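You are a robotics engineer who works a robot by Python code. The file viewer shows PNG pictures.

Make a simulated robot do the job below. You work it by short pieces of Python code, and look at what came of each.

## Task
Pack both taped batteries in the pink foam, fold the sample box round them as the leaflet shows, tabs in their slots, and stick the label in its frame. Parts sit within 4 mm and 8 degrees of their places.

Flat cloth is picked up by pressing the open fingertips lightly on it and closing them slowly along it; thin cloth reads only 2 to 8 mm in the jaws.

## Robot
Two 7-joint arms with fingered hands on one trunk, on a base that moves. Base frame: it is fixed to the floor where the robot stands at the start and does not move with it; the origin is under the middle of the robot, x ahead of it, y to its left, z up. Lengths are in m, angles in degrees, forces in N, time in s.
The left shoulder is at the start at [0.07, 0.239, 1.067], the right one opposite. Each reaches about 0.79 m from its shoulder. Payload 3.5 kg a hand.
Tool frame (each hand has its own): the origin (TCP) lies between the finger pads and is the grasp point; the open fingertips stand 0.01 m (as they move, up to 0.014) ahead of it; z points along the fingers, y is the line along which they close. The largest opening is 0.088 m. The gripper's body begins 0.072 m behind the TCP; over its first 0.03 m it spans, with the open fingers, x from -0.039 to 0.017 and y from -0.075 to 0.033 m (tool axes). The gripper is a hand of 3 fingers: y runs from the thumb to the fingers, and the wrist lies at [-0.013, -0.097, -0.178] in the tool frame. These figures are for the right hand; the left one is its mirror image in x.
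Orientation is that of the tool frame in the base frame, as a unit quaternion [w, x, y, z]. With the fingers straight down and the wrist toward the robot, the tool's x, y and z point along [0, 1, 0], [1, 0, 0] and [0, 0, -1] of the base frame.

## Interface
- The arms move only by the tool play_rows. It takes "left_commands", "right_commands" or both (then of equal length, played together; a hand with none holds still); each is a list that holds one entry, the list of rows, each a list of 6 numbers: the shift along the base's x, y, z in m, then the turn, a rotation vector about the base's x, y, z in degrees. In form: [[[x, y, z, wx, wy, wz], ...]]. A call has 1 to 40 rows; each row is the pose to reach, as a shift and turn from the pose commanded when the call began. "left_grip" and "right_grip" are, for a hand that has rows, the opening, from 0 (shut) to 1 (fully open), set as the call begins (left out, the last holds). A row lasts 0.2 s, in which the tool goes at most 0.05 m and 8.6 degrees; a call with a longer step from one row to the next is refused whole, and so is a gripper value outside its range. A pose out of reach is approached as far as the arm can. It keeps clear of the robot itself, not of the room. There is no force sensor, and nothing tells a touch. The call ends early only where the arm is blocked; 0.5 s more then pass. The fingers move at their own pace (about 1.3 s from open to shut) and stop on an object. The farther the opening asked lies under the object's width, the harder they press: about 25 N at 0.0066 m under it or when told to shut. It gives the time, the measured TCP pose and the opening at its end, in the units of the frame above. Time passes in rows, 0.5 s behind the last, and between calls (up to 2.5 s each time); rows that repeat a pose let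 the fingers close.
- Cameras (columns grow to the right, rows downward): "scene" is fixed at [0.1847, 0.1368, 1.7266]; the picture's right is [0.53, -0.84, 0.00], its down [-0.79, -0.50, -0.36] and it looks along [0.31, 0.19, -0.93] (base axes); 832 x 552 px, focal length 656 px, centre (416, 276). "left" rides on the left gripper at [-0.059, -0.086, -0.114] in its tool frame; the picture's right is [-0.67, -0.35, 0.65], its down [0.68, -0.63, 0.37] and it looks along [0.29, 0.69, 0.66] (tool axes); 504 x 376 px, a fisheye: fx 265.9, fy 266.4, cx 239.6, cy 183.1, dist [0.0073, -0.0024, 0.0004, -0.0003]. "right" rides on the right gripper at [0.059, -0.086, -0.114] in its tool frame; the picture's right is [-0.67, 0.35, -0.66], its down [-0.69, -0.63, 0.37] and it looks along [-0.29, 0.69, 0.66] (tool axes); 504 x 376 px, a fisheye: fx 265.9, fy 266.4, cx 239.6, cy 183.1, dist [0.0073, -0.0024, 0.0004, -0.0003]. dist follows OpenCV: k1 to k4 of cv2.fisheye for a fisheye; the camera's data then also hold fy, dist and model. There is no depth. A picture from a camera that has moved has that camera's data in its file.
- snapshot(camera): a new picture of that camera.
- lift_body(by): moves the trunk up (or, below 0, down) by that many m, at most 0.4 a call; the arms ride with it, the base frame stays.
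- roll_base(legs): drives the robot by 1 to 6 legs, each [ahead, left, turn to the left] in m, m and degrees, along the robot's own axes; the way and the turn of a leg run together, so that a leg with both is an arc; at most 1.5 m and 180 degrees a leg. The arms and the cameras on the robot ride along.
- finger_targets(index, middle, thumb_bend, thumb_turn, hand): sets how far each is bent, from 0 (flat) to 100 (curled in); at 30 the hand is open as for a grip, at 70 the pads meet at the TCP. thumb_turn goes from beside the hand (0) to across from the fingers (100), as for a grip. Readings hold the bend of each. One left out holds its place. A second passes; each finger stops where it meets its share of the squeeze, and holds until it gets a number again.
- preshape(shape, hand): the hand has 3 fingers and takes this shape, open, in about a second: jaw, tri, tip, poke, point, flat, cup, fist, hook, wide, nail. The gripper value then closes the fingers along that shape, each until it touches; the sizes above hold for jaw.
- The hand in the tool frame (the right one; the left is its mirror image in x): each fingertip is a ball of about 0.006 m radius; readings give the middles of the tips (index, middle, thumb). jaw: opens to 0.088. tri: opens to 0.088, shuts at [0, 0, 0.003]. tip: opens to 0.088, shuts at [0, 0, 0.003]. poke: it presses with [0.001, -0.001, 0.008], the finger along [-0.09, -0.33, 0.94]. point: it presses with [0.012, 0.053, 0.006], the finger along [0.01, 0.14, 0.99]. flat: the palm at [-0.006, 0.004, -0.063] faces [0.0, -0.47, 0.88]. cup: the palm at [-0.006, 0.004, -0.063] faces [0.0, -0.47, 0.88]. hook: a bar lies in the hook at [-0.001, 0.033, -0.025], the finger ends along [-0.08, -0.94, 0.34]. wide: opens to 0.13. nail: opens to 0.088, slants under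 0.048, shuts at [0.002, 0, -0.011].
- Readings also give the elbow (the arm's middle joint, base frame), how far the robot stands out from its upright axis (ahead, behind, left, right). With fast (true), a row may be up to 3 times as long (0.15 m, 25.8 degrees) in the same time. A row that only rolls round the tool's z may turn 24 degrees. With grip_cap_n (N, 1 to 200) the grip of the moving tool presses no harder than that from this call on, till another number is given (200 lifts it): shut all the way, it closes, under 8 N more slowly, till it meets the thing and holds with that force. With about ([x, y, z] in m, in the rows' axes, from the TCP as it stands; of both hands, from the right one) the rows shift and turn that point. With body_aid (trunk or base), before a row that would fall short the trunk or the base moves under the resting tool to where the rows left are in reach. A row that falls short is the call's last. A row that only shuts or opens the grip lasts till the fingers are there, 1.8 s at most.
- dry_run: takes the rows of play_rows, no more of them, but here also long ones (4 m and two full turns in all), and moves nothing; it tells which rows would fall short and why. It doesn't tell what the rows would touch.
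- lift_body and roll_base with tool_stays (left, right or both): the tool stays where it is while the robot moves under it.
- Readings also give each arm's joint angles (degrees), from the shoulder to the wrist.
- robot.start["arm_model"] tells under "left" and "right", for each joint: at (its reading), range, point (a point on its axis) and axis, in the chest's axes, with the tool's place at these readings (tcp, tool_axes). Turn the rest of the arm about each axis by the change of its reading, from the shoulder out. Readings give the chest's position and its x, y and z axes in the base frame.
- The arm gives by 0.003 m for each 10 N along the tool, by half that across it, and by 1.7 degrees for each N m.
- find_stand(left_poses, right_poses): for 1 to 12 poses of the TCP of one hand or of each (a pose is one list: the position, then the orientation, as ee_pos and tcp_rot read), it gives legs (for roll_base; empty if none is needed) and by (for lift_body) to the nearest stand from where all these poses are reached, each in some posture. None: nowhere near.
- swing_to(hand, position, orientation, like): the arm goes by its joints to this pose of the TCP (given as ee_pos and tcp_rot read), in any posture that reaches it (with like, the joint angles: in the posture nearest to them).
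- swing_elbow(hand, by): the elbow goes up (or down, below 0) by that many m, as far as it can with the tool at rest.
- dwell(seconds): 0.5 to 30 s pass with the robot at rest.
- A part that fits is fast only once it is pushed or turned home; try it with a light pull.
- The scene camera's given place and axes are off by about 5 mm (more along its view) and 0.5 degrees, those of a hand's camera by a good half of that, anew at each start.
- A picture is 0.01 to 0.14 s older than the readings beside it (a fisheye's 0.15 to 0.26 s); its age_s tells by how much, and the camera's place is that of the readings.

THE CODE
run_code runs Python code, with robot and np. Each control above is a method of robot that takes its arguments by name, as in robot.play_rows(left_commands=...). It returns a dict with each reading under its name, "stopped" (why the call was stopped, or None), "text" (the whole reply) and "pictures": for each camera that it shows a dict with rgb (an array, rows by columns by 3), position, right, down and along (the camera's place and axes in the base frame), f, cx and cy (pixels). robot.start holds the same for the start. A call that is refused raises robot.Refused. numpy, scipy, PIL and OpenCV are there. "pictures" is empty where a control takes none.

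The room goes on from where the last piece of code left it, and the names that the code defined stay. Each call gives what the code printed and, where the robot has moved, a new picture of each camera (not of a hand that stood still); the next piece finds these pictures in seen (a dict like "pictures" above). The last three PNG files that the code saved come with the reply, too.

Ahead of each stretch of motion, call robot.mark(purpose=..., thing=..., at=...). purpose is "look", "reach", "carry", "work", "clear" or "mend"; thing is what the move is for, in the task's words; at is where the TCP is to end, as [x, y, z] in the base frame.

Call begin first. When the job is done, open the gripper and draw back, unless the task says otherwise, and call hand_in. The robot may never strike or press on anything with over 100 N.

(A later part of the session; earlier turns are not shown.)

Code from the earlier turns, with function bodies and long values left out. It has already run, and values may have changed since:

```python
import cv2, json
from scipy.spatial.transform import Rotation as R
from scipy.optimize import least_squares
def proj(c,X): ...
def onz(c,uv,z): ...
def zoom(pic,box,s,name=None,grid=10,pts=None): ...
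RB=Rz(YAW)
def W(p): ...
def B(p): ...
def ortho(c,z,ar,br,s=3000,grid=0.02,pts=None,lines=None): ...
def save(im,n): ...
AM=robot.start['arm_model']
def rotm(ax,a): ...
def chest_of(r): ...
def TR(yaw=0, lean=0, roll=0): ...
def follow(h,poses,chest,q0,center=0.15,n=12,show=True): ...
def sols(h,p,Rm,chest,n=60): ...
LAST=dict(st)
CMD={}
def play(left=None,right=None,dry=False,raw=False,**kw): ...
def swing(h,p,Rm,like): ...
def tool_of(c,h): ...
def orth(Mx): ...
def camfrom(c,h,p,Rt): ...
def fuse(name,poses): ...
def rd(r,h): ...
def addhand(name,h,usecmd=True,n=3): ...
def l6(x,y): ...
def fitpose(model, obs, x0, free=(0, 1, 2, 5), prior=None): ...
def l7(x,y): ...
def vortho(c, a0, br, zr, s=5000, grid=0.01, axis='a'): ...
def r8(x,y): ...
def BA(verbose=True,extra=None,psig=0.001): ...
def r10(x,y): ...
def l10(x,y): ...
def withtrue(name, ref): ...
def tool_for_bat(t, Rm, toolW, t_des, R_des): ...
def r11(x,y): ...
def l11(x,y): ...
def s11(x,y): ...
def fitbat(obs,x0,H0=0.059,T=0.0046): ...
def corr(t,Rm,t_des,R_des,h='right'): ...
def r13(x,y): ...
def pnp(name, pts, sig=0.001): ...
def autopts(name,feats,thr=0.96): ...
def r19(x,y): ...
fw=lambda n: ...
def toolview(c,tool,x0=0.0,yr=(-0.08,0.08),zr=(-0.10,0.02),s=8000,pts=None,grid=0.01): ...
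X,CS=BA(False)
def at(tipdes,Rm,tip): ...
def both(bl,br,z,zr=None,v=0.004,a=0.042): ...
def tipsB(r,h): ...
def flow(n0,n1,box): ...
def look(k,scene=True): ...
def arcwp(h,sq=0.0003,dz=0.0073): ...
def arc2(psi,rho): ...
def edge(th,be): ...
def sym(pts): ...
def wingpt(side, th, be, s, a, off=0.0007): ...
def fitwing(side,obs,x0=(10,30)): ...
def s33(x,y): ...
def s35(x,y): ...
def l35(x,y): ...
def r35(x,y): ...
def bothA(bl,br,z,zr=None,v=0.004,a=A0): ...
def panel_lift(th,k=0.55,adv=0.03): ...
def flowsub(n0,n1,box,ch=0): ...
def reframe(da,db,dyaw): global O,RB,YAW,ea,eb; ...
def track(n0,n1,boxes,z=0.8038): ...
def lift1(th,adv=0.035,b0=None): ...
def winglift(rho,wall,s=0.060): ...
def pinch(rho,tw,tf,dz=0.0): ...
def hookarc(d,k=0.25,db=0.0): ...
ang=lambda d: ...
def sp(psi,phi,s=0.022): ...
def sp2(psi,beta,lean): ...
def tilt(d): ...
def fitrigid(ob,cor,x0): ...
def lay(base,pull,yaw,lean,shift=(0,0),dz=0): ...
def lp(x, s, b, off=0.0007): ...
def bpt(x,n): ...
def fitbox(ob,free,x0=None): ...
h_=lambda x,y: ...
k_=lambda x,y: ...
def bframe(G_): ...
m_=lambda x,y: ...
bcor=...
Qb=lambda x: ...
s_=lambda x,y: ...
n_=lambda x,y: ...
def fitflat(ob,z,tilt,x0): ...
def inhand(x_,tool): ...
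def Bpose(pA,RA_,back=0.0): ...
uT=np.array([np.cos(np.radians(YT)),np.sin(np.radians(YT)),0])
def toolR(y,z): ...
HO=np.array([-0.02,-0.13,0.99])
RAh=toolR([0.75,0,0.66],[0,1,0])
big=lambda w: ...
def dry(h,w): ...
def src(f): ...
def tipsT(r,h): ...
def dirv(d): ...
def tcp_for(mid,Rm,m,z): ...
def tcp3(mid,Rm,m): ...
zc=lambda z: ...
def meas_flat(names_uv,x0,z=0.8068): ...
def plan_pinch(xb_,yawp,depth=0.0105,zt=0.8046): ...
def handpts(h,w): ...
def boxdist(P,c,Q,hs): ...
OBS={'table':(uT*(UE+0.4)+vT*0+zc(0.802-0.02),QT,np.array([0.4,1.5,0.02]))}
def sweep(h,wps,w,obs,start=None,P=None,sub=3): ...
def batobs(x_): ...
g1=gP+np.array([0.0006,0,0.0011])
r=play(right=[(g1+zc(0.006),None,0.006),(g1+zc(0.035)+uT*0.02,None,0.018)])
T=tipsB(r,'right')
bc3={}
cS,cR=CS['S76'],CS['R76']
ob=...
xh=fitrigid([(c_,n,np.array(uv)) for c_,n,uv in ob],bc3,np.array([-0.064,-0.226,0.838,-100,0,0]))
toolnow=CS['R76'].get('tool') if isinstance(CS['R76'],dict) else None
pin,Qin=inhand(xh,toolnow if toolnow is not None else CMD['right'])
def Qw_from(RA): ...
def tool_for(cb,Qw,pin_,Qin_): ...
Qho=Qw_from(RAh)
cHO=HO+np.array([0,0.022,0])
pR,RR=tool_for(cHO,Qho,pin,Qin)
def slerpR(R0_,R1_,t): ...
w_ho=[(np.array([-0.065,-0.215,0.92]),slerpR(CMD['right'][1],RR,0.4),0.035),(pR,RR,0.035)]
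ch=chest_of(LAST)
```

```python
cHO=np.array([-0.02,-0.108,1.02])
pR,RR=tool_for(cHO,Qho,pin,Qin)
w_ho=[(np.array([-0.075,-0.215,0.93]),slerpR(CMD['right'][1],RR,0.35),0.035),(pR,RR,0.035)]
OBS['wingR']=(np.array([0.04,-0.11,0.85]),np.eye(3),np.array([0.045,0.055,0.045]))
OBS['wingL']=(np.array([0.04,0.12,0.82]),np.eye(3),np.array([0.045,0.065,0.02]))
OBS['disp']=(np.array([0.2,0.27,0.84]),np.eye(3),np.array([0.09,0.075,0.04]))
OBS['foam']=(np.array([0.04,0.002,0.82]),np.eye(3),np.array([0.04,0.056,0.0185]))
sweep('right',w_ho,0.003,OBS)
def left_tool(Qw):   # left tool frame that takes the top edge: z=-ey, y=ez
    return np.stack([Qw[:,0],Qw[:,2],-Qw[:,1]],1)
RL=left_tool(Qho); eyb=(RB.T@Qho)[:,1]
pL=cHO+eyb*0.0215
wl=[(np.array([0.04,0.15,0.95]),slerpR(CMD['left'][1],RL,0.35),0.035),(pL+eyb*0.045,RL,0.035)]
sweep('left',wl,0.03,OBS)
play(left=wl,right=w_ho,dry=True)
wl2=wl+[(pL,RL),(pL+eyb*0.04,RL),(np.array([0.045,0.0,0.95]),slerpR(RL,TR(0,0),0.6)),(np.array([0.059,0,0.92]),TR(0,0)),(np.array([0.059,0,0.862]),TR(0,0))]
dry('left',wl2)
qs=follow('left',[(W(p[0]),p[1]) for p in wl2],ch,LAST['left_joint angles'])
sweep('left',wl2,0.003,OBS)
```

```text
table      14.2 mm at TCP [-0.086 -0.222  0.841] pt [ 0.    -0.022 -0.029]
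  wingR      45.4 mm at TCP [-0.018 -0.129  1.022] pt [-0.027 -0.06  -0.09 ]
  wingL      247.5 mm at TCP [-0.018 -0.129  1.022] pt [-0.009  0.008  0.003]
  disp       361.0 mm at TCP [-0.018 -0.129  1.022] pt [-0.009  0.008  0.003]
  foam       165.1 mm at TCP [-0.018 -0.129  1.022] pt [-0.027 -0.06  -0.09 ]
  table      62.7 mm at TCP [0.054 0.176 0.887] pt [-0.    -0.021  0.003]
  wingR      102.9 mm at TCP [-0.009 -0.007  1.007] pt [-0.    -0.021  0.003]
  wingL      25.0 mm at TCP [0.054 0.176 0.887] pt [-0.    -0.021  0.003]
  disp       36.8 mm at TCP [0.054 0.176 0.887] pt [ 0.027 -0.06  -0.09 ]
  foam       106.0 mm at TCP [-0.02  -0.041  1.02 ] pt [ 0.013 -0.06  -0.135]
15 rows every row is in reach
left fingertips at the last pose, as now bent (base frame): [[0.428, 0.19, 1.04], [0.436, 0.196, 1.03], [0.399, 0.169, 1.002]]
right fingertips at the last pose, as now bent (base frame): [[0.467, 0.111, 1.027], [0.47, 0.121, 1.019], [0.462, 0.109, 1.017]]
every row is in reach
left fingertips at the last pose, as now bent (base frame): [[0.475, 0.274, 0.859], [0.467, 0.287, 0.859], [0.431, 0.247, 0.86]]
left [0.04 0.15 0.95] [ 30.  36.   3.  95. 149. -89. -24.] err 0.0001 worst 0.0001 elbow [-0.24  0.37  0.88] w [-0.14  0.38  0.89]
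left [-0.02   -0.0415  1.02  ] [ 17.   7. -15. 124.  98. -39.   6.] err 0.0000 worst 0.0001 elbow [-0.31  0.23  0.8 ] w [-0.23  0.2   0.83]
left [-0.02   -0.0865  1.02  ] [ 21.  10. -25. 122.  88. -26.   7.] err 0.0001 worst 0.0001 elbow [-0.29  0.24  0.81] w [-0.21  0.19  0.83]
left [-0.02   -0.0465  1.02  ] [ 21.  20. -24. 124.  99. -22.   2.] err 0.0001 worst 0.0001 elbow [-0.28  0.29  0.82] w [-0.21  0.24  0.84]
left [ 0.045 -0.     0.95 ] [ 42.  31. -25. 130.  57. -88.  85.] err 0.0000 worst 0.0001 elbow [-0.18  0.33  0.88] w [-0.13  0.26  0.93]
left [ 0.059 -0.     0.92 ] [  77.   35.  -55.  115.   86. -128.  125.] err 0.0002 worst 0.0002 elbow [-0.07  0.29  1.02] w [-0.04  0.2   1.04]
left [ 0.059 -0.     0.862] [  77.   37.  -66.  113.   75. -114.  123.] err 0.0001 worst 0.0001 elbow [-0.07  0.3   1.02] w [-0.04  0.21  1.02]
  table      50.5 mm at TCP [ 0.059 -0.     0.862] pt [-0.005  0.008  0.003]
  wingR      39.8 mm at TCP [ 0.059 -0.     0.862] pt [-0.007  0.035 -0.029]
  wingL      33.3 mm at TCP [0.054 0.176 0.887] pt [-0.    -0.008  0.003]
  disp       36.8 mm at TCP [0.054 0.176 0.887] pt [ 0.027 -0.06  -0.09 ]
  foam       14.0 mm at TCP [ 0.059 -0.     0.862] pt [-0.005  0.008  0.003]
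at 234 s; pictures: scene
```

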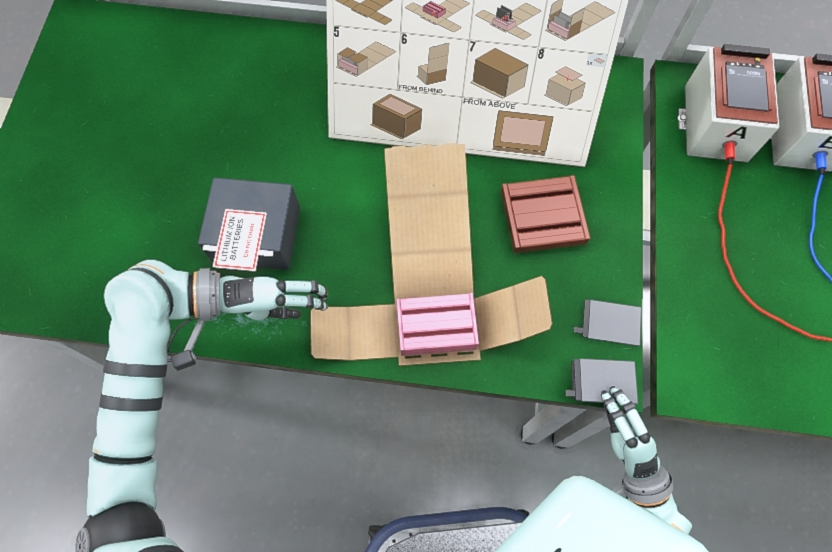

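```python
robot.mark(purpose='carry',thing='battery 1 (hand it to the left hand)',at=W(pR).tolist())
r=play(left=wl,right=w_ho,left_grip=0.33)
look(77)
save(zoom(CS['R77'],(100,100,340,340),4.2),'a.png')
save(zoom(CS['L77'],(160,100,400,340),4.2),'b.png')
u0=proj(CS['S77'],W(cHO)); print(u0)
save(zoom(CS['S77'],(int(u0[0])-80,int(u0[1])-60,int(u0[0])+60,int(u0[1])+60),7),'c.png')
```

```text
t 237.9 stopped None
left [-0.0189 -0.0423  1.02  ] y [ 0.75  -0.     0.662] z [-0. -1. -0.] w 0.0273 q [23.1, 24.9, -26.0, 125.7, 99.3, -16.3, 1.6]
right [-0.0181 -0.1297  1.0205] y [ 0.765 -0.017  0.644] z [-0.244  0.917  0.315] w 0.0 q [31.9, 58.8, -44.2, 115.3, 23.8, 55.2, 71.3]
   left meas-cmd mm [ 1.1 -0.8  0. ] deg [ 0.02 -0.07 -0.  ]
   right meas-cmd mm [ 0.2 -0.3 -1.1] deg [ 0.33  0.06 -0.18]
L77 tool [-0.0187 -0.0419  1.0202] dev mm [[1.6, 0.1, 0.4], [-0.2, -0.4, -0.2], [-1.3, 0.4, -0.2]] [[-0.01, -0.04, 0.13], [0.01, -0.02, -0.07], [-0.0, 0.06, -0.06]]
R77 tool [-0.0184 -0.1297  1.0211] dev mm [[-0.3, -0.4, -0.0], [0.3, 0.0, -0.6], [0.0, 0.4, 0.6]] [[0.07, 0.03, -0.05], [0.13, 0.02, -0.06], [-0.2, -0.04, 0.12]]
[542.3277 316.3246]
at 238 s; pictures: scene, right, left, a.png, b.png, c.png
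```

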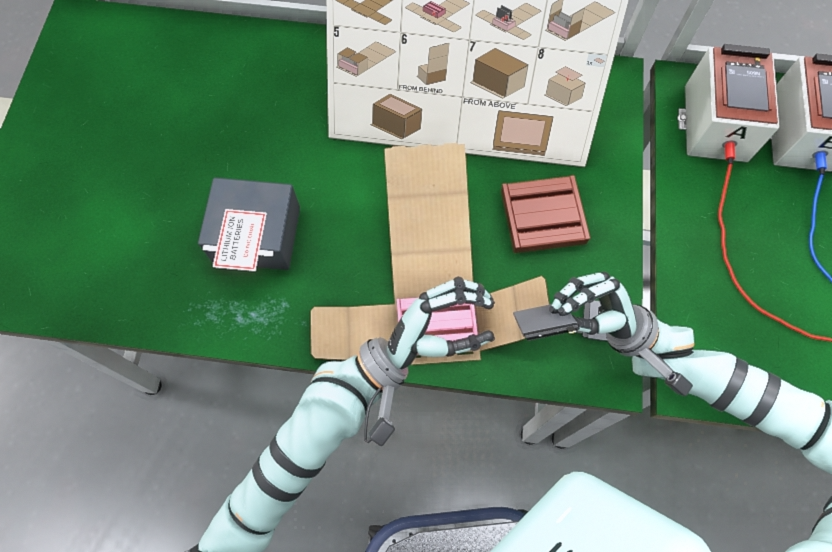

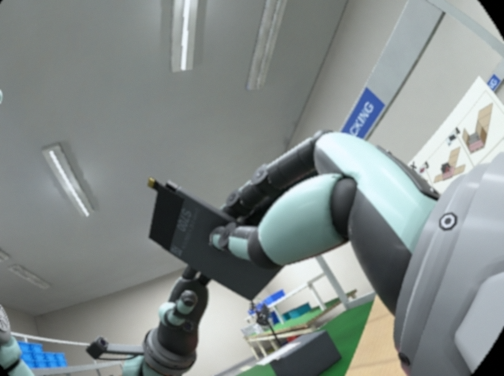

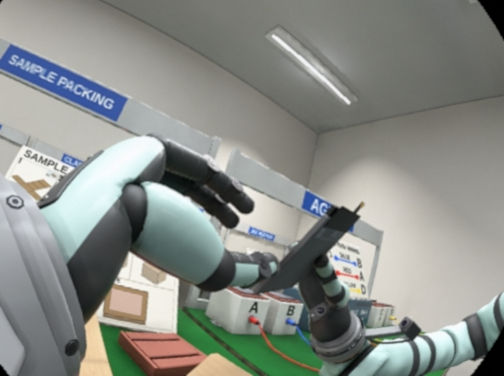

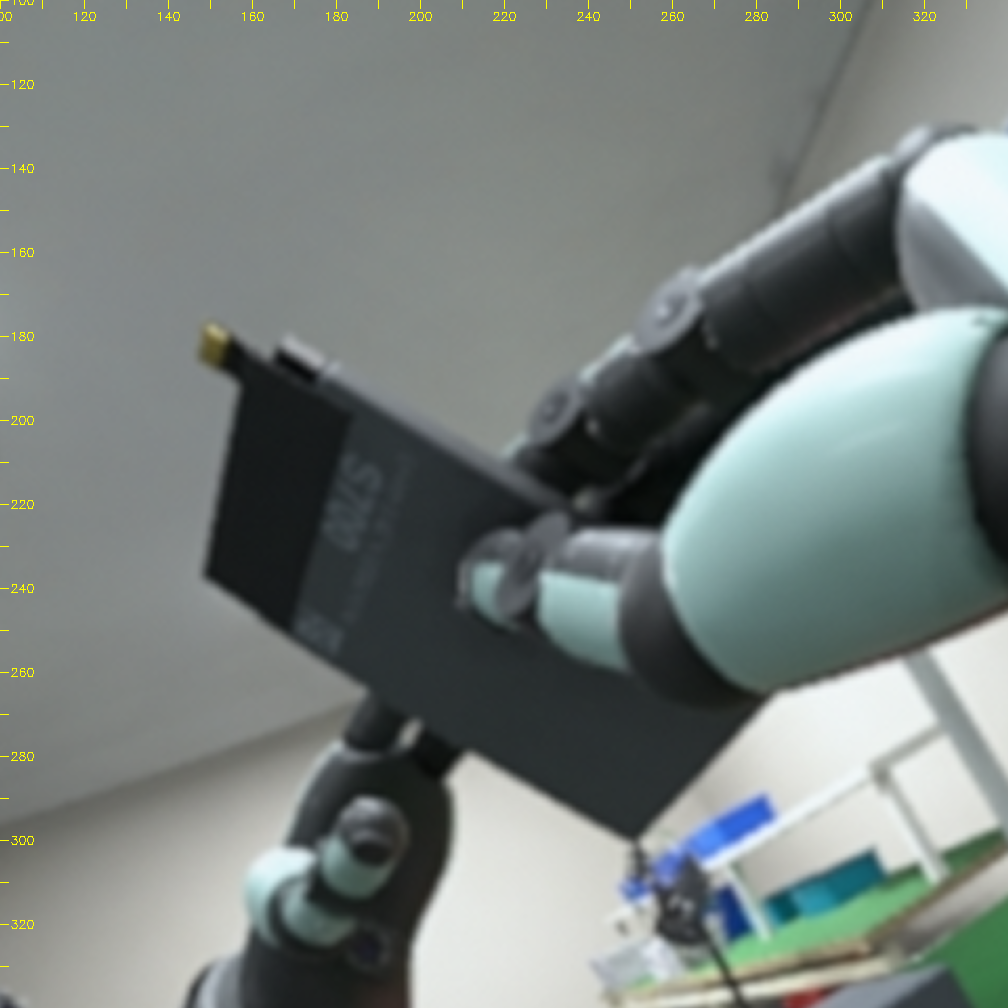

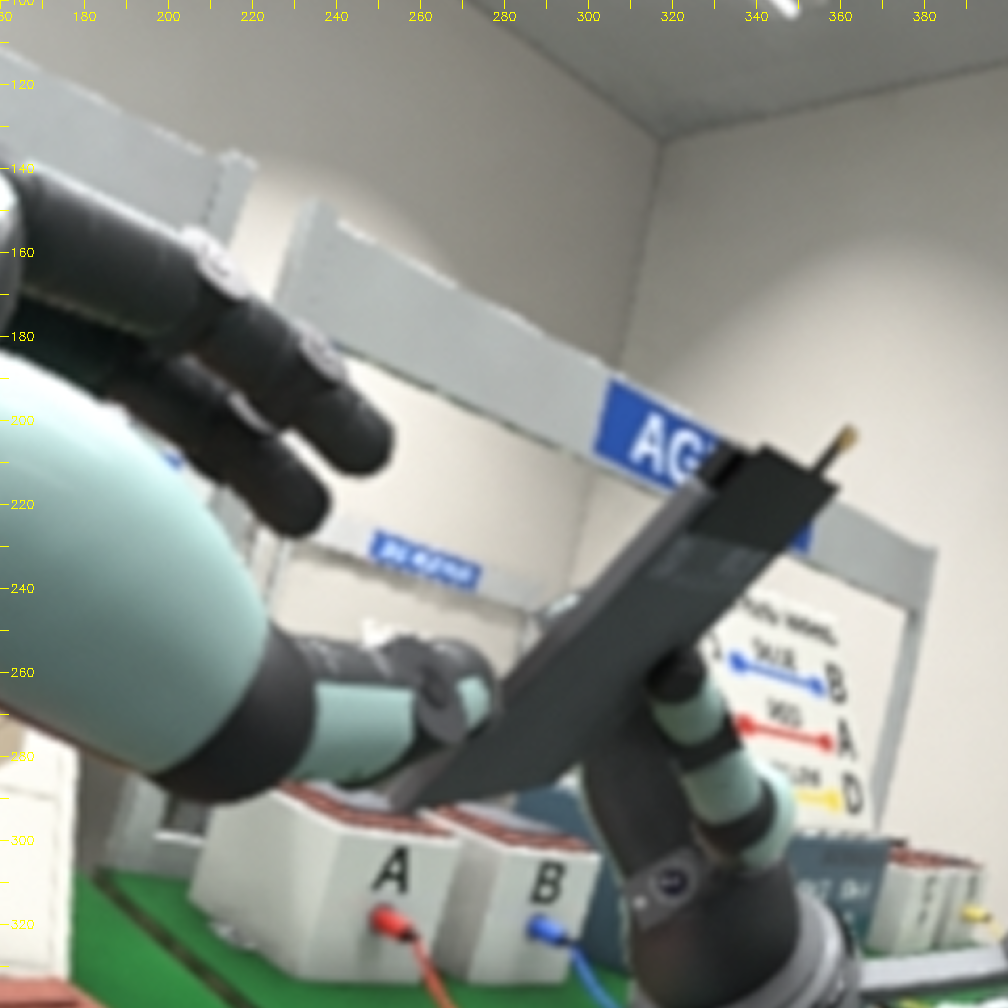

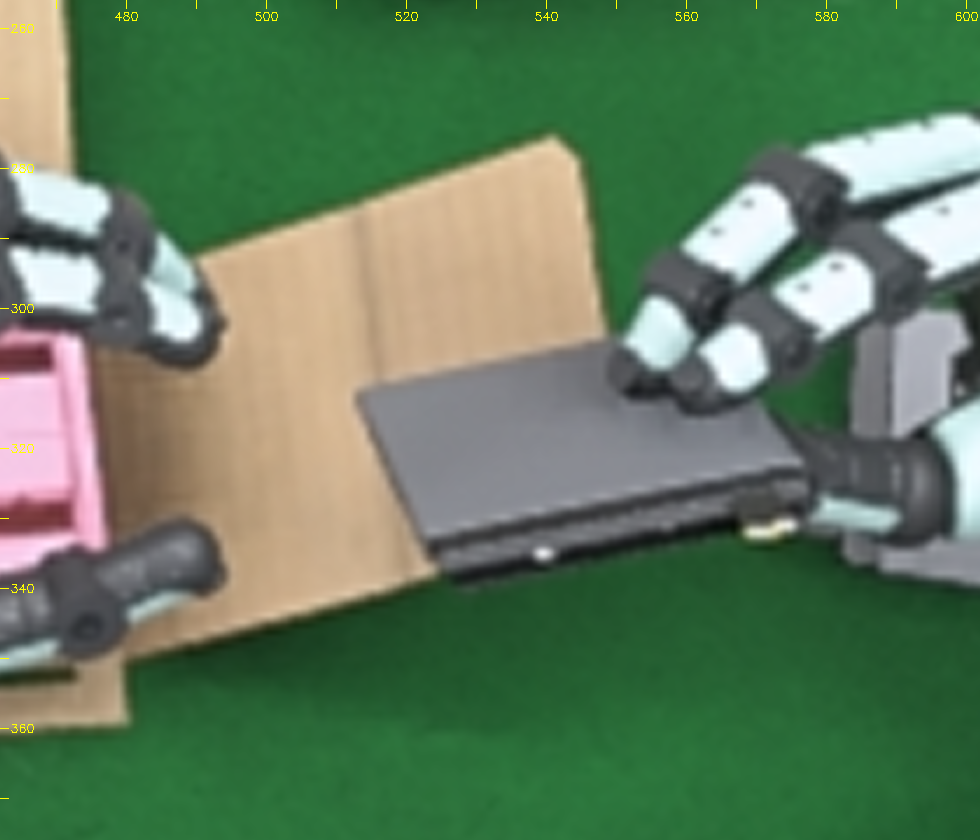

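```python
def angs(Q):
    a_=R.from_matrix(Q).as_euler('ZYX',degrees=True); return a_
def fitQ(ob,cor,c0,Q0):
    def res(x):
        Q=R.from_rotvec(np.radians(x[3:])).as_matrix()@Q0
        return np.concatenate([proj(c_,W(x[:3]+Q@np.array(cor[n])))-np.array(uv) for c_,n,uv in ob])
    s=least_squares(res,np.r_[c0,0,0,0],x_scale=[.001]*3+[1]*3); print(np.round(s.x,4),np.round(s.fun,1))
    return s.x[:3],R.from_rotvec(np.radians(s.x[3:])).as_matrix()@Q0
cS,cR,cL=CS['S77'],CS['R77'],CS['L77']
ob=[(cS,'TN+',(513.0,312.3)),(cS,'TT+',(523.0,333.2)),(cS,'BT+',(577,322.5)),(cR,'TN-',(251.3,300.3)),(cR,'BT+',(179,186.5)),(cL,'TT+',(326.5,213.5)),(cL,'TN-',(256.5,293)),(cL,'TN+',(252.5,290)),(cL,'BN-',(290.5,287.5))]
cb,Qh=fitQ(ob,bc3,cHO,RB.T@Qho)
print(np.round(Qh,3))
def drawbat(c_,cb_,Q_,box,s):
    im=zoom(c_,box,s)
    P={k:(proj(c_,W(cb_+Q_@v))-np.array(box[:2]))*s for k,v in bc3.items()}
    for sg in '+-':
        for a_,b_ in(('TN','BN'),('BN','BTt'),('BTt','TTt'),('TTt','TN'),('TT','BT')):
            cv2.line(im,tuple(np.round(P[a_+sg]).astype(int)),tuple(np.round(P[b_+sg]).astype(int)),(255,0,0) if sg=='+' else (0,255,255),1)
    return im
save(np.hstack([drawbat(cR,cb,Qh,(130,160,300,320),4),drawbat(cL,cb,Qh,(220,160,390,320),4)]),'a.png')
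```

```text
[-0.0222 -0.1096  1.017  -7.4608  4.8608  5.3555] [-0.3 -0.8  0.2  0.9 -0.   0.4 -0.3  1.2  0.9 -0.5 -0.   0.1 -0.8  0.8 -0.4 -1.4  1.9 -0.5]
[[ 0.597 -0.098  0.796]
 [-0.042  0.987  0.154]
 [-0.801 -0.126  0.585]]
at 238 s; pictures: a.png
```

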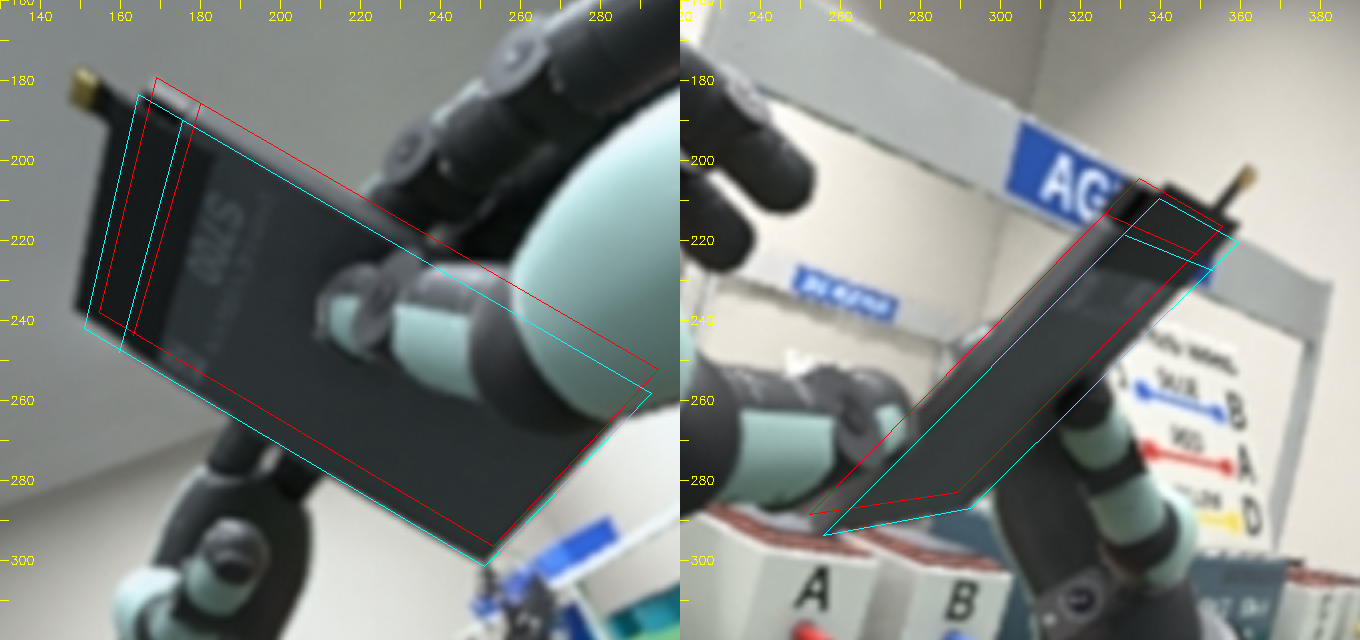

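```python
def take_left(cb_,Qh_,depth=0.014):
    Rl=RB@np.stack([Qh_[:,0],Qh_[:,2],-Qh_[:,1]],1)
    p=cb_+Qh_[:,1]*(0.0295-depth+0.003)+Qh_[:,0]*(-0.002)+Qh_[:,2]*0.0008
    return p,Rl
pL,RL=take_left(cb,Qh); print(np.round(pL,4))
robot.mark(purpose='reach',thing='battery 1 (left hand takes its top edge)',at=W(pL).tolist())
r=play(left=[(pL+Qh[:,1]*0.028,RL,0.02),(pL,RL,0.014)])
T=tipsB(r,'left'); print('tips in battery frame',np.round((T-cb)@Qh,4))
r=play(left=[(pL,None)],left_grip=0.0,grip_cap_n=20)
T=tipsB(r,'left'); print('tips in battery frame',np.round((T-cb)@Qh,4))
look(78)
save(np.hstack([zoom(CS['R78'],(130,160,300,320),4),zoom(CS['L78'],(200,140,370,300),4)]),'a.png')
```

```text
[-0.0246 -0.0912  1.0168]
t 239.7 stopped None
left [-0.0249 -0.091   1.0167] y [0.797 0.149 0.585] z [ 0.095 -0.988  0.121] w 0.0273 q [16.8, 7.5, -30.4, 123.7, 74.0, -14.5, 13.4]
right [-0.0176 -0.1304  1.0221] y [ 0.765 -0.017  0.644] z [-0.244  0.917  0.315] w 0.0 q [32.0, 58.8, -44.2, 115.2, 23.8, 55.2, 71.4]
   left meas-cmd mm [-0.2  0.2 -0.1] deg [ 0.23  0.02 -0.19]
tips in battery frame [[-0.0067  0.0163  0.0203]
 [ 0.0066  0.0149  0.0201]
 [-0.0025  0.0152 -0.0212]]
t 241.2 stopped None
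left [-0.0247 -0.0908  1.0169] y [0.797 0.149 0.585] z [ 0.095 -0.988  0.121] w 0.0 q [16.8, 7.5, -30.4, 123.7, 74.0, -14.5, 13.4]
right [-0.0178 -0.1304  1.022 ] y [ 0.765 -0.015  0.644] z [-0.247  0.917  0.315] w 0.0 q [32.0, 58.8, -44.2, 115.2, 23.8, 55.3, 71.4]
   left meas-cmd mm [-0.1  0.4  0.1] deg [ 0.23  0.02 -0.19]
tips in battery frame [[-0.0065  0.0152  0.0063]
 [ 0.0066  0.014   0.0075]
 [-0.002   0.0163 -0.007 ]]
L78 tool [-0.0246 -0.0908  1.0175] dev mm [[0.1, 0.5, 1.3], [-0.1, -0.0, -0.6], [-0.0, -0.4, -0.7]] [[0.06, -0.01, -0.04], [0.09, 0.01, -0.07], [-0.15, -0.01, 0.11]]
R78 tool [-0.0181 -0.1297  1.0214] dev mm [[-0.1, 0.4, -0.9], [0.3, -0.8, 0.6], [-0.2, 0.3, 0.3]] [[0.05, 0.04, -0.2], [0.14, 0.01, 0.11], [-0.19, -0.05, 0.09]]
at 241 s; pictures: scene, left, a.png
```

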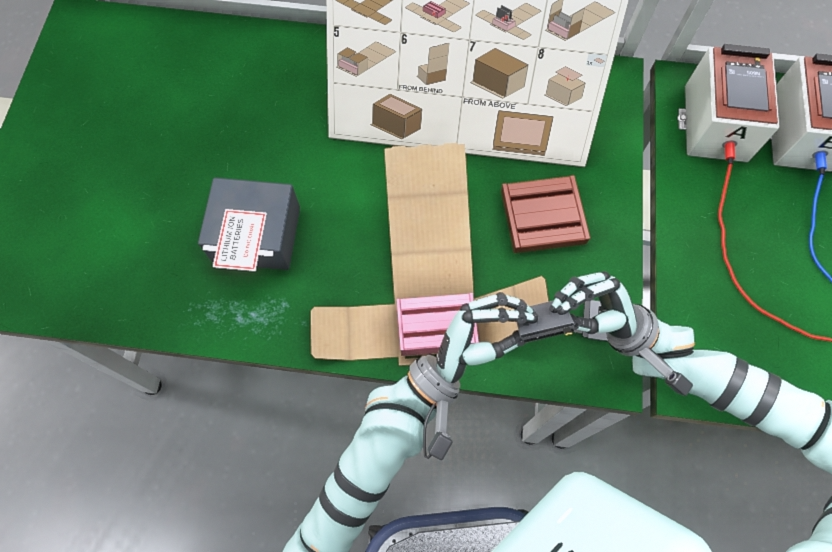

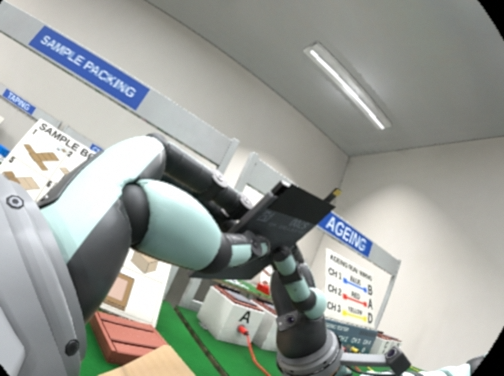

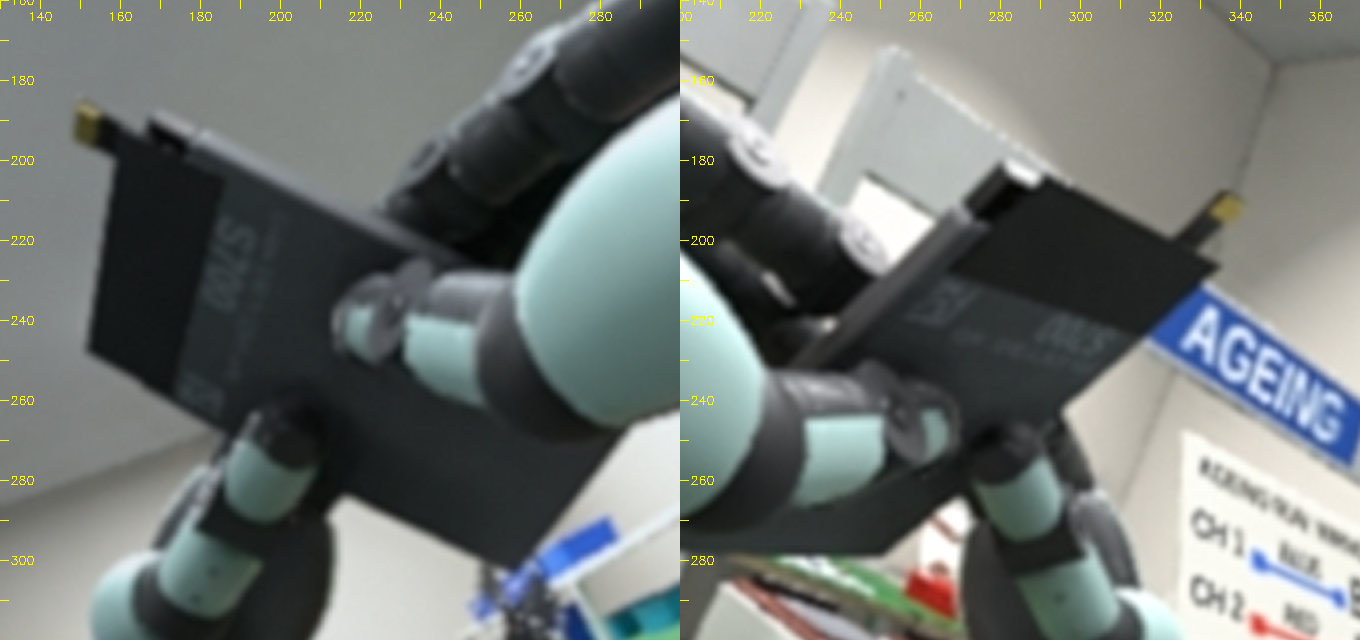

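```python
zR=(RB.T@CMD['right'][1])[:,2]; pr0=B(CMD['right'][0])
robot.mark(purpose='clear',thing='battery 1 (right hand lets go)',at=W(pr0-zR*0.035).tolist())
r=play(right=[(pr0,None),(pr0,None),(pr0-zR*0.035+zc(0.004),None,0.018)],right_grip=0.45,grip_cap_n=200)
c2=np.array([0.0275,-0.2615,0])
# battery 2 from the scene picture
save(ortho(CS['S76'],0.8068,(-0.04,0.10),(-0.33,-0.18),s=6000,grid=0.01),'b.png')
wl=[(np.array([0.01,-0.03,1.01]),slerpR(RL,TR(0,0),0.3),0.03),(np.array([0.05,0.0,0.96]),slerpR(RL,TR(0,0),0.8),0.03),(np.array([0.058,0.008,0.905]),TR(0,0),0.025)]
Rh2=TR(72,0,-8)
wr=[(np.array([0.02,-0.22,1.0]),slerpR(CMD['right'][1],Rh2,0.35),0.035),(np.array([0.06,-0.265,0.90]),Rh2,0.035)]
sweep('right',wr,0.04,OBS); sweep('left',wl,0.003,OBS)
play(left=wl,right=wr,dry=True)
look(79)
save(zoom(CS['L79'],(180,140,370,320),5),'a.png')
```

```text
t 243.8 stopped None
left [-0.0247 -0.0908  1.0167] y [0.797 0.149 0.585] z [ 0.095 -0.988  0.121] w 0.0 q [16.8, 7.5, -30.4, 123.7, 74.0, -14.5, 13.4]
right [-0.0076 -0.1622  1.0121] y [ 0.766 -0.015  0.643] z [-0.245  0.917  0.315] w 0.0389 q [31.1, 62.4, -43.7, 111.4, 20.6, 62.3, 73.7]
   right meas-cmd mm [ 2.  -0.7 -2.7] deg [ 0.31  0.15 -0.05]
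  table      36.2 mm at TCP [-0.01  -0.161  1.015] pt [-0.013 -0.097 -0.178]
  wingR      53.7 mm at TCP [ 0.06  -0.265  0.9  ] pt [ 0.006  0.042 -0.021]
  wingL      260.8 mm at TCP [-0.01  -0.161  1.015] pt [ 0.    -0.026  0.003]
  disp       385.0 mm at TCP [-0.01  -0.161  1.015] pt [-0.009  0.026  0.003]
  foam       178.1 mm at TCP [ 0.06  -0.265  0.9  ] pt [ 0.006  0.04  -0.014]
  table      93.5 mm at TCP [0.058 0.008 0.905] pt [-0.005  0.008  0.003]
  wingR      51.9 mm at TCP [0.058 0.008 0.905] pt [-0.005  0.008  0.003]
  wingL      66.2 mm at TCP [0.058 0.008 0.905] pt [0.009 0.008 0.003]
  disp       174.7 mm at TCP [0.058 0.008 0.905] pt [ 0.011  0.028 -0.021]
  foam       57.0 mm at TCP [0.058 0.008 0.905] pt [-0.005  0.008  0.003]
16 rows every row is in reach
left fingertips at the last pose, as now bent (base frame): [[0.455, 0.268, 0.902], [0.444, 0.281, 0.901], [0.442, 0.265, 0.903]]
right fingertips at the last pose, as now bent (base frame): [[0.6, 0.073, 0.895], [0.614, 0.077, 0.896], [0.621, 0.026, 0.897]]
L79 tool [-0.0246 -0.0908  1.0173] dev mm [[0.1, 0.4, 1.2], [-0.1, -0.0, -0.6], [-0.0, -0.4, -0.5]] [[0.08, 0.01, -0.05], [0.08, 0.01, -0.07], [-0.15, -0.01, 0.12]]
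R79 tool [-0.0086 -0.1621  1.0132] dev mm [[0.1, -0.5, -0.5], [1.0, -0.1, -1.1], [-1.1, 0.6, 1.6]] [[0.14, 0.03, -0.08], [0.09, 0.06, 0.02], [-0.23, -0.09, 0.07]]
at 244 s; pictures: scene, right, b.png, a.png
```

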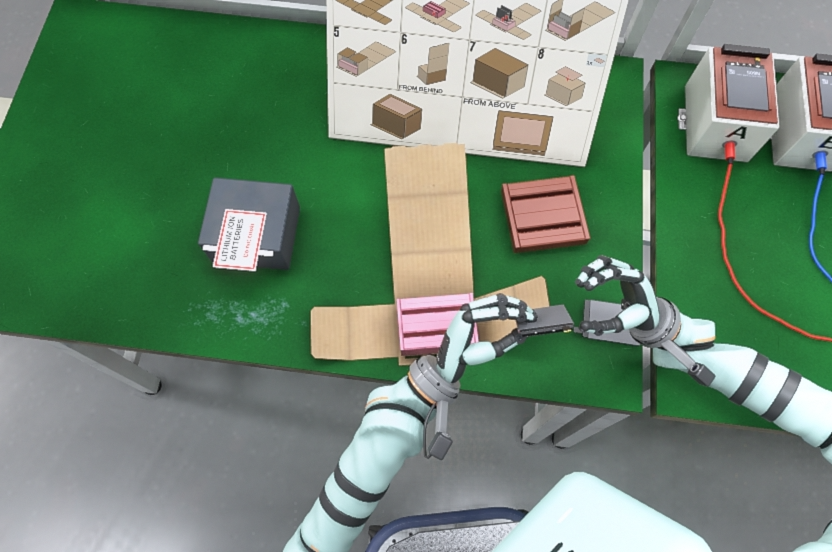

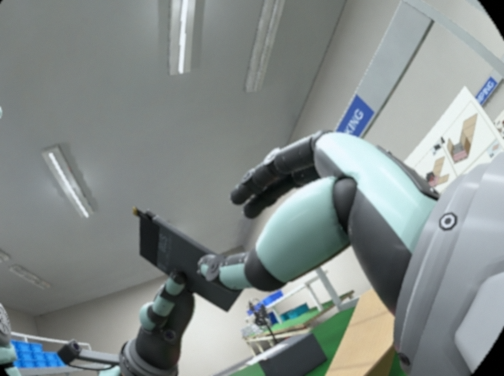

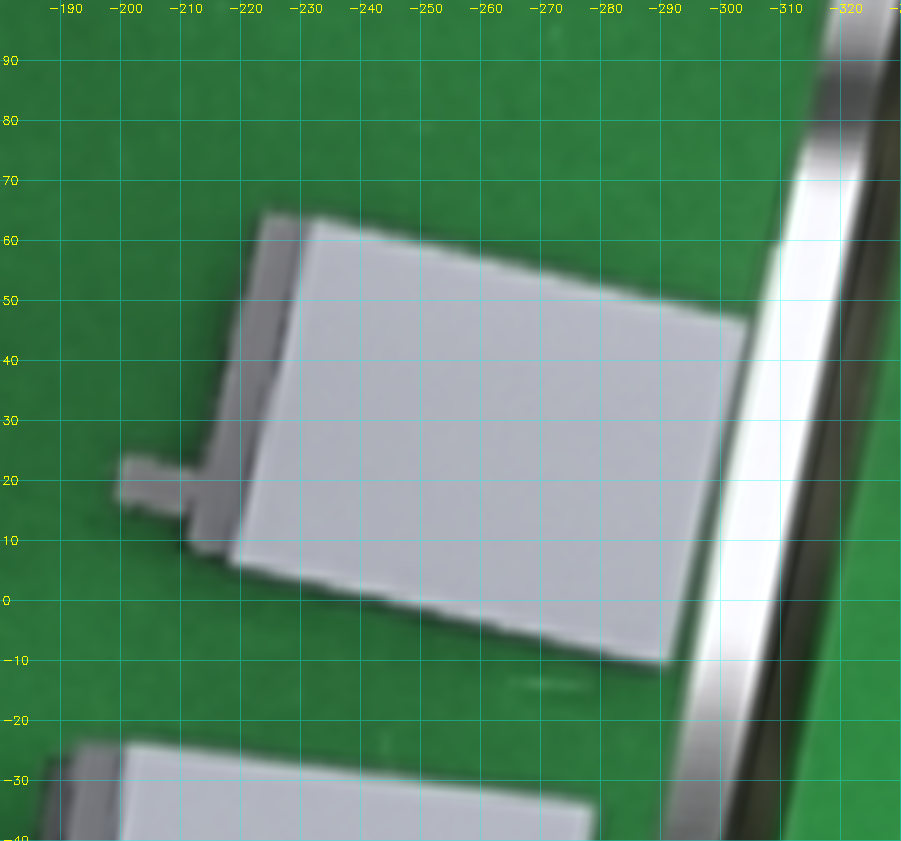

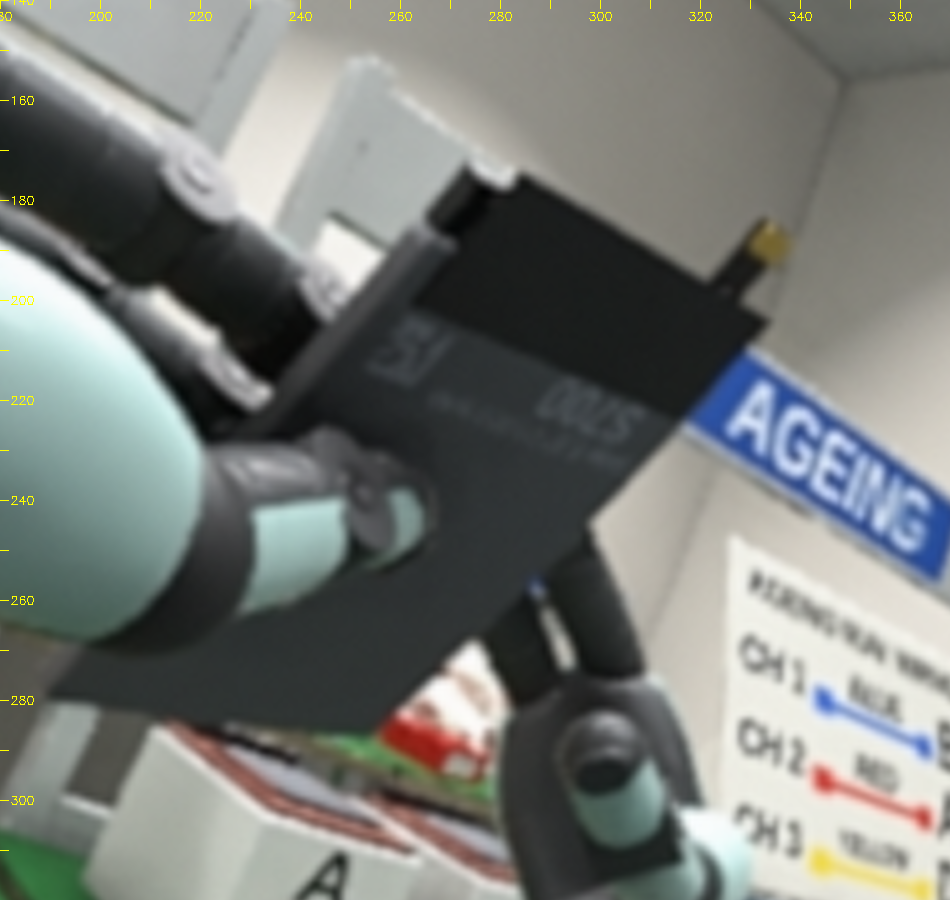

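```python
x2b=np.array([0.0265,-0.2617,0.8044,-103.2,0,0])
robot.mark(purpose='carry',thing='battery 1 (to the rear slot of the foam)',at=W(np.array([0.058,0.008,0.859])).tolist())
r=play(left=wl,right=wr)
look(80)
save(zoom(CS['L80'],(160,140,420,376),4.2),'a.png')
u0=proj(CS['R80'],W(np.array([0.05,0,0.85]))); print(u0)
save(zoom(CS['R80'],(int(u0[0])-70,max(0,int(u0[1])-70),int(u0[0])+70,max(0,int(u0[1])-70)+130),7),'b.png')
save(zoom(CS['S80'],(370,240,510,380),7),'c.png')
```

```text
t 247.4 stopped None
left [0.0577 0.0092 0.9066] y [ 1.    -0.004 -0.002] z [-0.002 -0.001 -1.   ] w 0.0 q [59.4, 19.9, -36.2, 116.4, 81.6, -150.6, 119.5]
right [ 0.061  -0.265   0.8991] y [0.309 0.951 0.004] z [ 0.129 -0.038 -0.991] w 0.0389 q [80.5, 88.6, -76.0, 115.0, -83.0, 46.3, 130.6]
   left meas-cmd mm [-0.3  1.2  1.6] deg [-0.05  0.1  -0.21]
   right meas-cmd mm [ 1.  -0.  -0.9] deg [ 0.32  0.2  -0.03]
L80 tool [0.0582 0.0086 0.906 ] dev mm [[0.7, -0.0, 0.3], [-0.5, 0.6, 0.6], [-0.2, -0.6, -1.0]] [[-0.05, 0.01, -0.03], [-0.0, 0.05, -0.09], [0.05, -0.05, 0.12]]
R80 tool [ 0.0609 -0.2653  0.8995] dev mm [[0.7, -0.5, -0.2], [0.1, 0.2, -0.4], [-0.9, 0.3, 0.5]] [[0.1, -0.0, 0.03], [0.11, 0.1, -0.03], [-0.21, -0.1, -0.0]]
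[233.7236  44.0934]
at 247 s; pictures: scene, right, left, a.png, b.png, c.png
```

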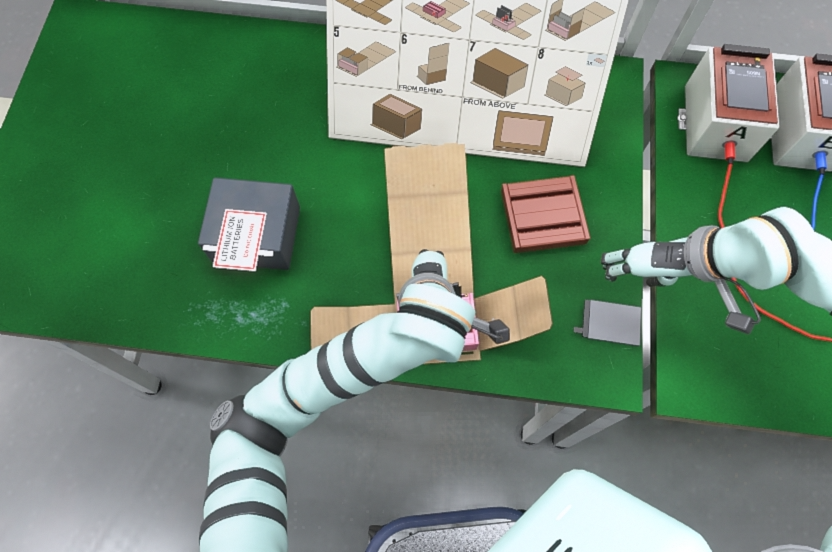

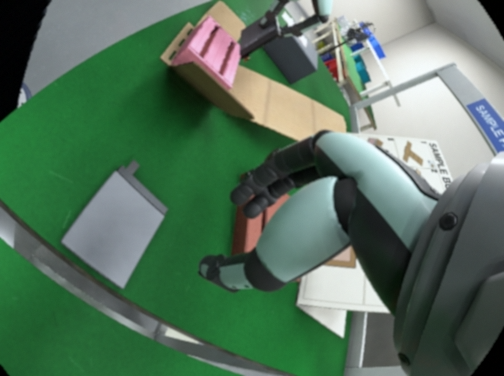

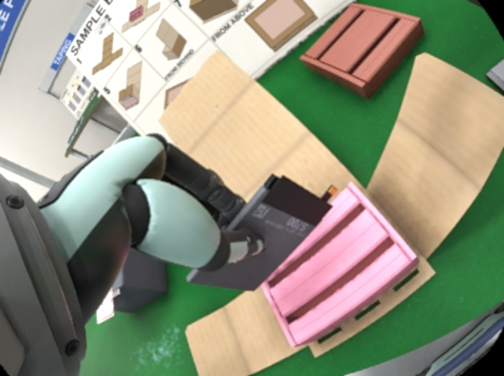

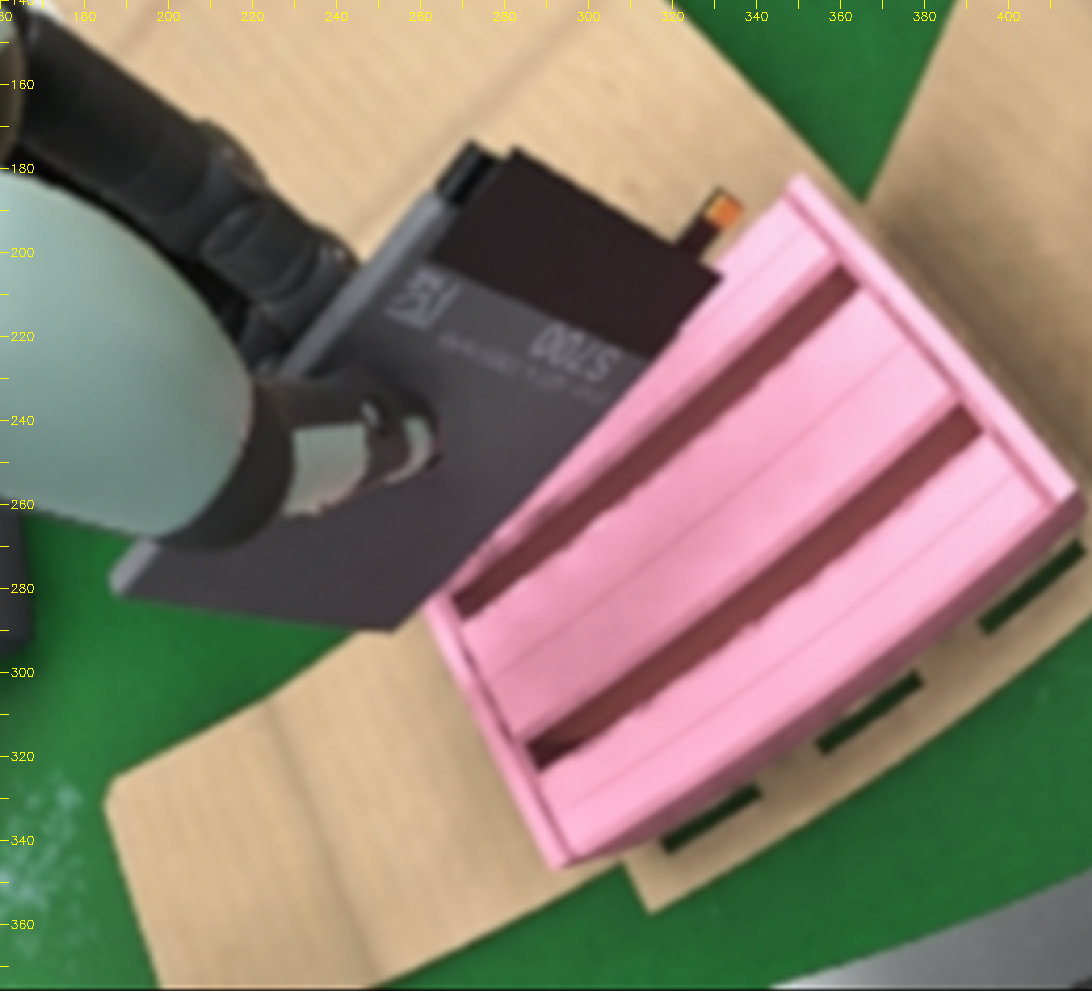

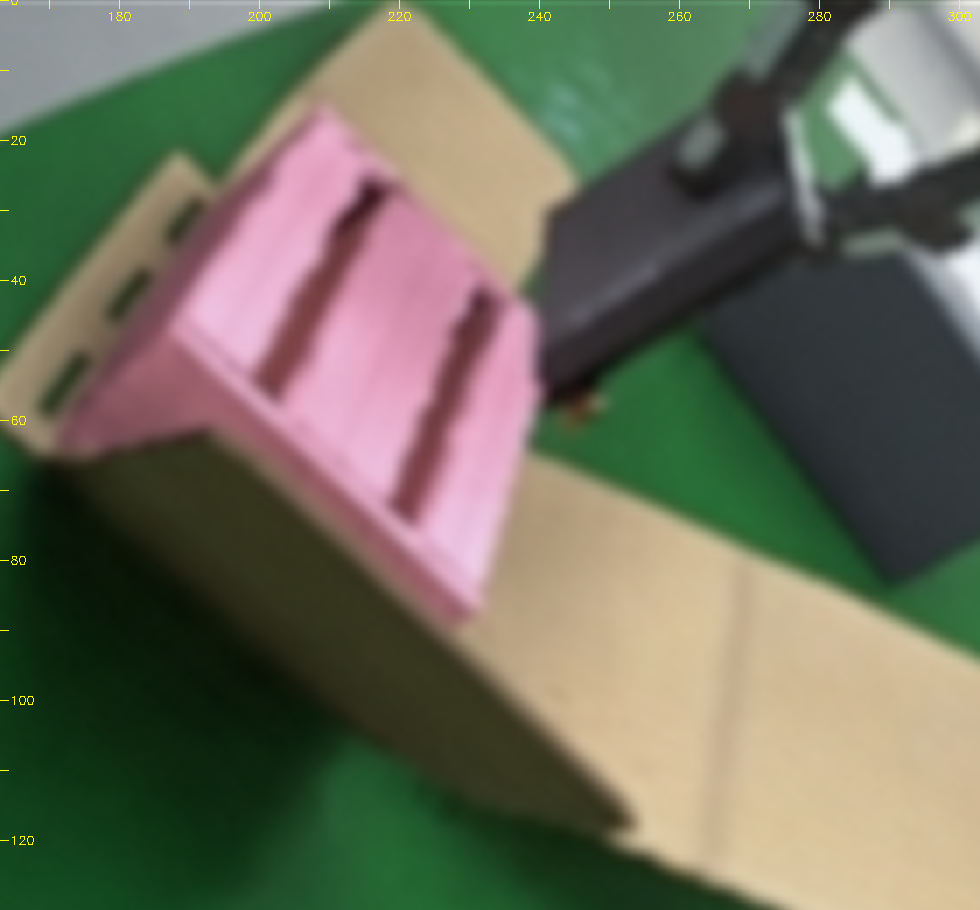

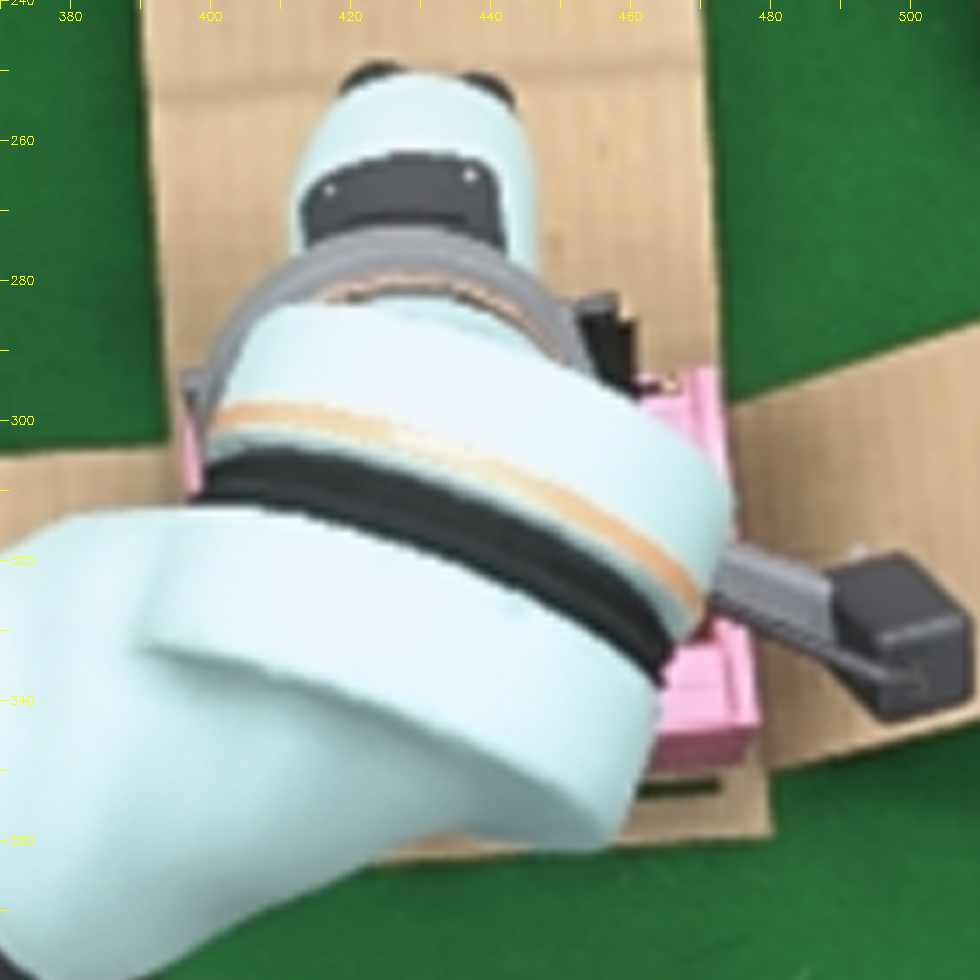

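```python
cS,cR,cL=CS['S80'],CS['R80'],CS['L80']
Qup=np.stack([[0,1,0],[0,0,1],[1,0,0]],1).astype(float)
ob=[(cL,'TN-',(188.5,281.7)),(cL,'TN+',(186,277)),(cL,'BN-',(253.3,290.3)),(cL,'TT+',(262,185.5)),(cL,'TT-',(267.8,190)),(cL,'TTt+',(272,173.3)),(cR,'BN-',(240.5,30.5))]
cb,Qh=fitQ(ob,bc3,np.array([0.058,0.01,0.888]),Qup); print(np.round(Qh,3))
# tape flap corners and tab on the front face plane
def onplane(c_,uv,p0,n_):
    a_=B(onz(c_,np.array(uv,float),0.80)); b_=B(np.array(c_['position'])); t=((p0-b_)@n_)/((a_-b_)@n_); return b_+t*(a_-b_)
for n,uv in dict(tapeTop=(282.5,174.8),tapeBot=(332,205.5),tab1=(331,184.5),tab2=(337,189.5),botmid=(300,240.5)).items():
    p=onplane(cL,uv,cb-Qh[:,2]*0.0024,Qh[:,2]); print(n,np.round((p-cb)@Qh,4),np.round(p,4))
save(np.hstack([drawbat(cL,cb,Qh,(170,160,350,310),4),drawbat(cR,cb,Qh,(200,0,300,75),8)]),'a.png')
save(ortho(cL,0.8385,(-0.02,0.10),(-0.07,0.07),s=7500,grid=0.01),'b.png')
save(ortho(CS['S76'],0.8385,(-0.02,0.10),(-0.07,0.07),s=7500,grid=0.01),'c.png')
```

```text
[ 0.0586  0.0178  0.8872 -3.2614  2.2565  5.594 ] [ 1.2  0.3  1.6 -1.  -0.2 -0.3  0.5 -0.3 -1.1  0.4 -0.3  0.6  2.9 -3.1]
[[-0.099  0.037  0.994]
 [ 0.994  0.059  0.096]
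 [-0.055  0.998 -0.042]]
tapeTop [-0.0491  0.0277 -0.0024] [ 0.0621 -0.0295  0.9176]
tapeBot [-0.0494 -0.0287 -0.0024] [ 0.06   -0.0332  0.8614]
tab1 [-0.0601 -0.0115 -0.0024] [ 0.0617 -0.0428  0.8791]
tab2 [-0.0599 -0.0205 -0.0024] [ 0.0614 -0.0432  0.8701]
botmid [-0.0167 -0.028  -0.0024] [ 0.0568 -0.0007  0.8603]
at 247 s; pictures: a.png, b.png, c.png
```

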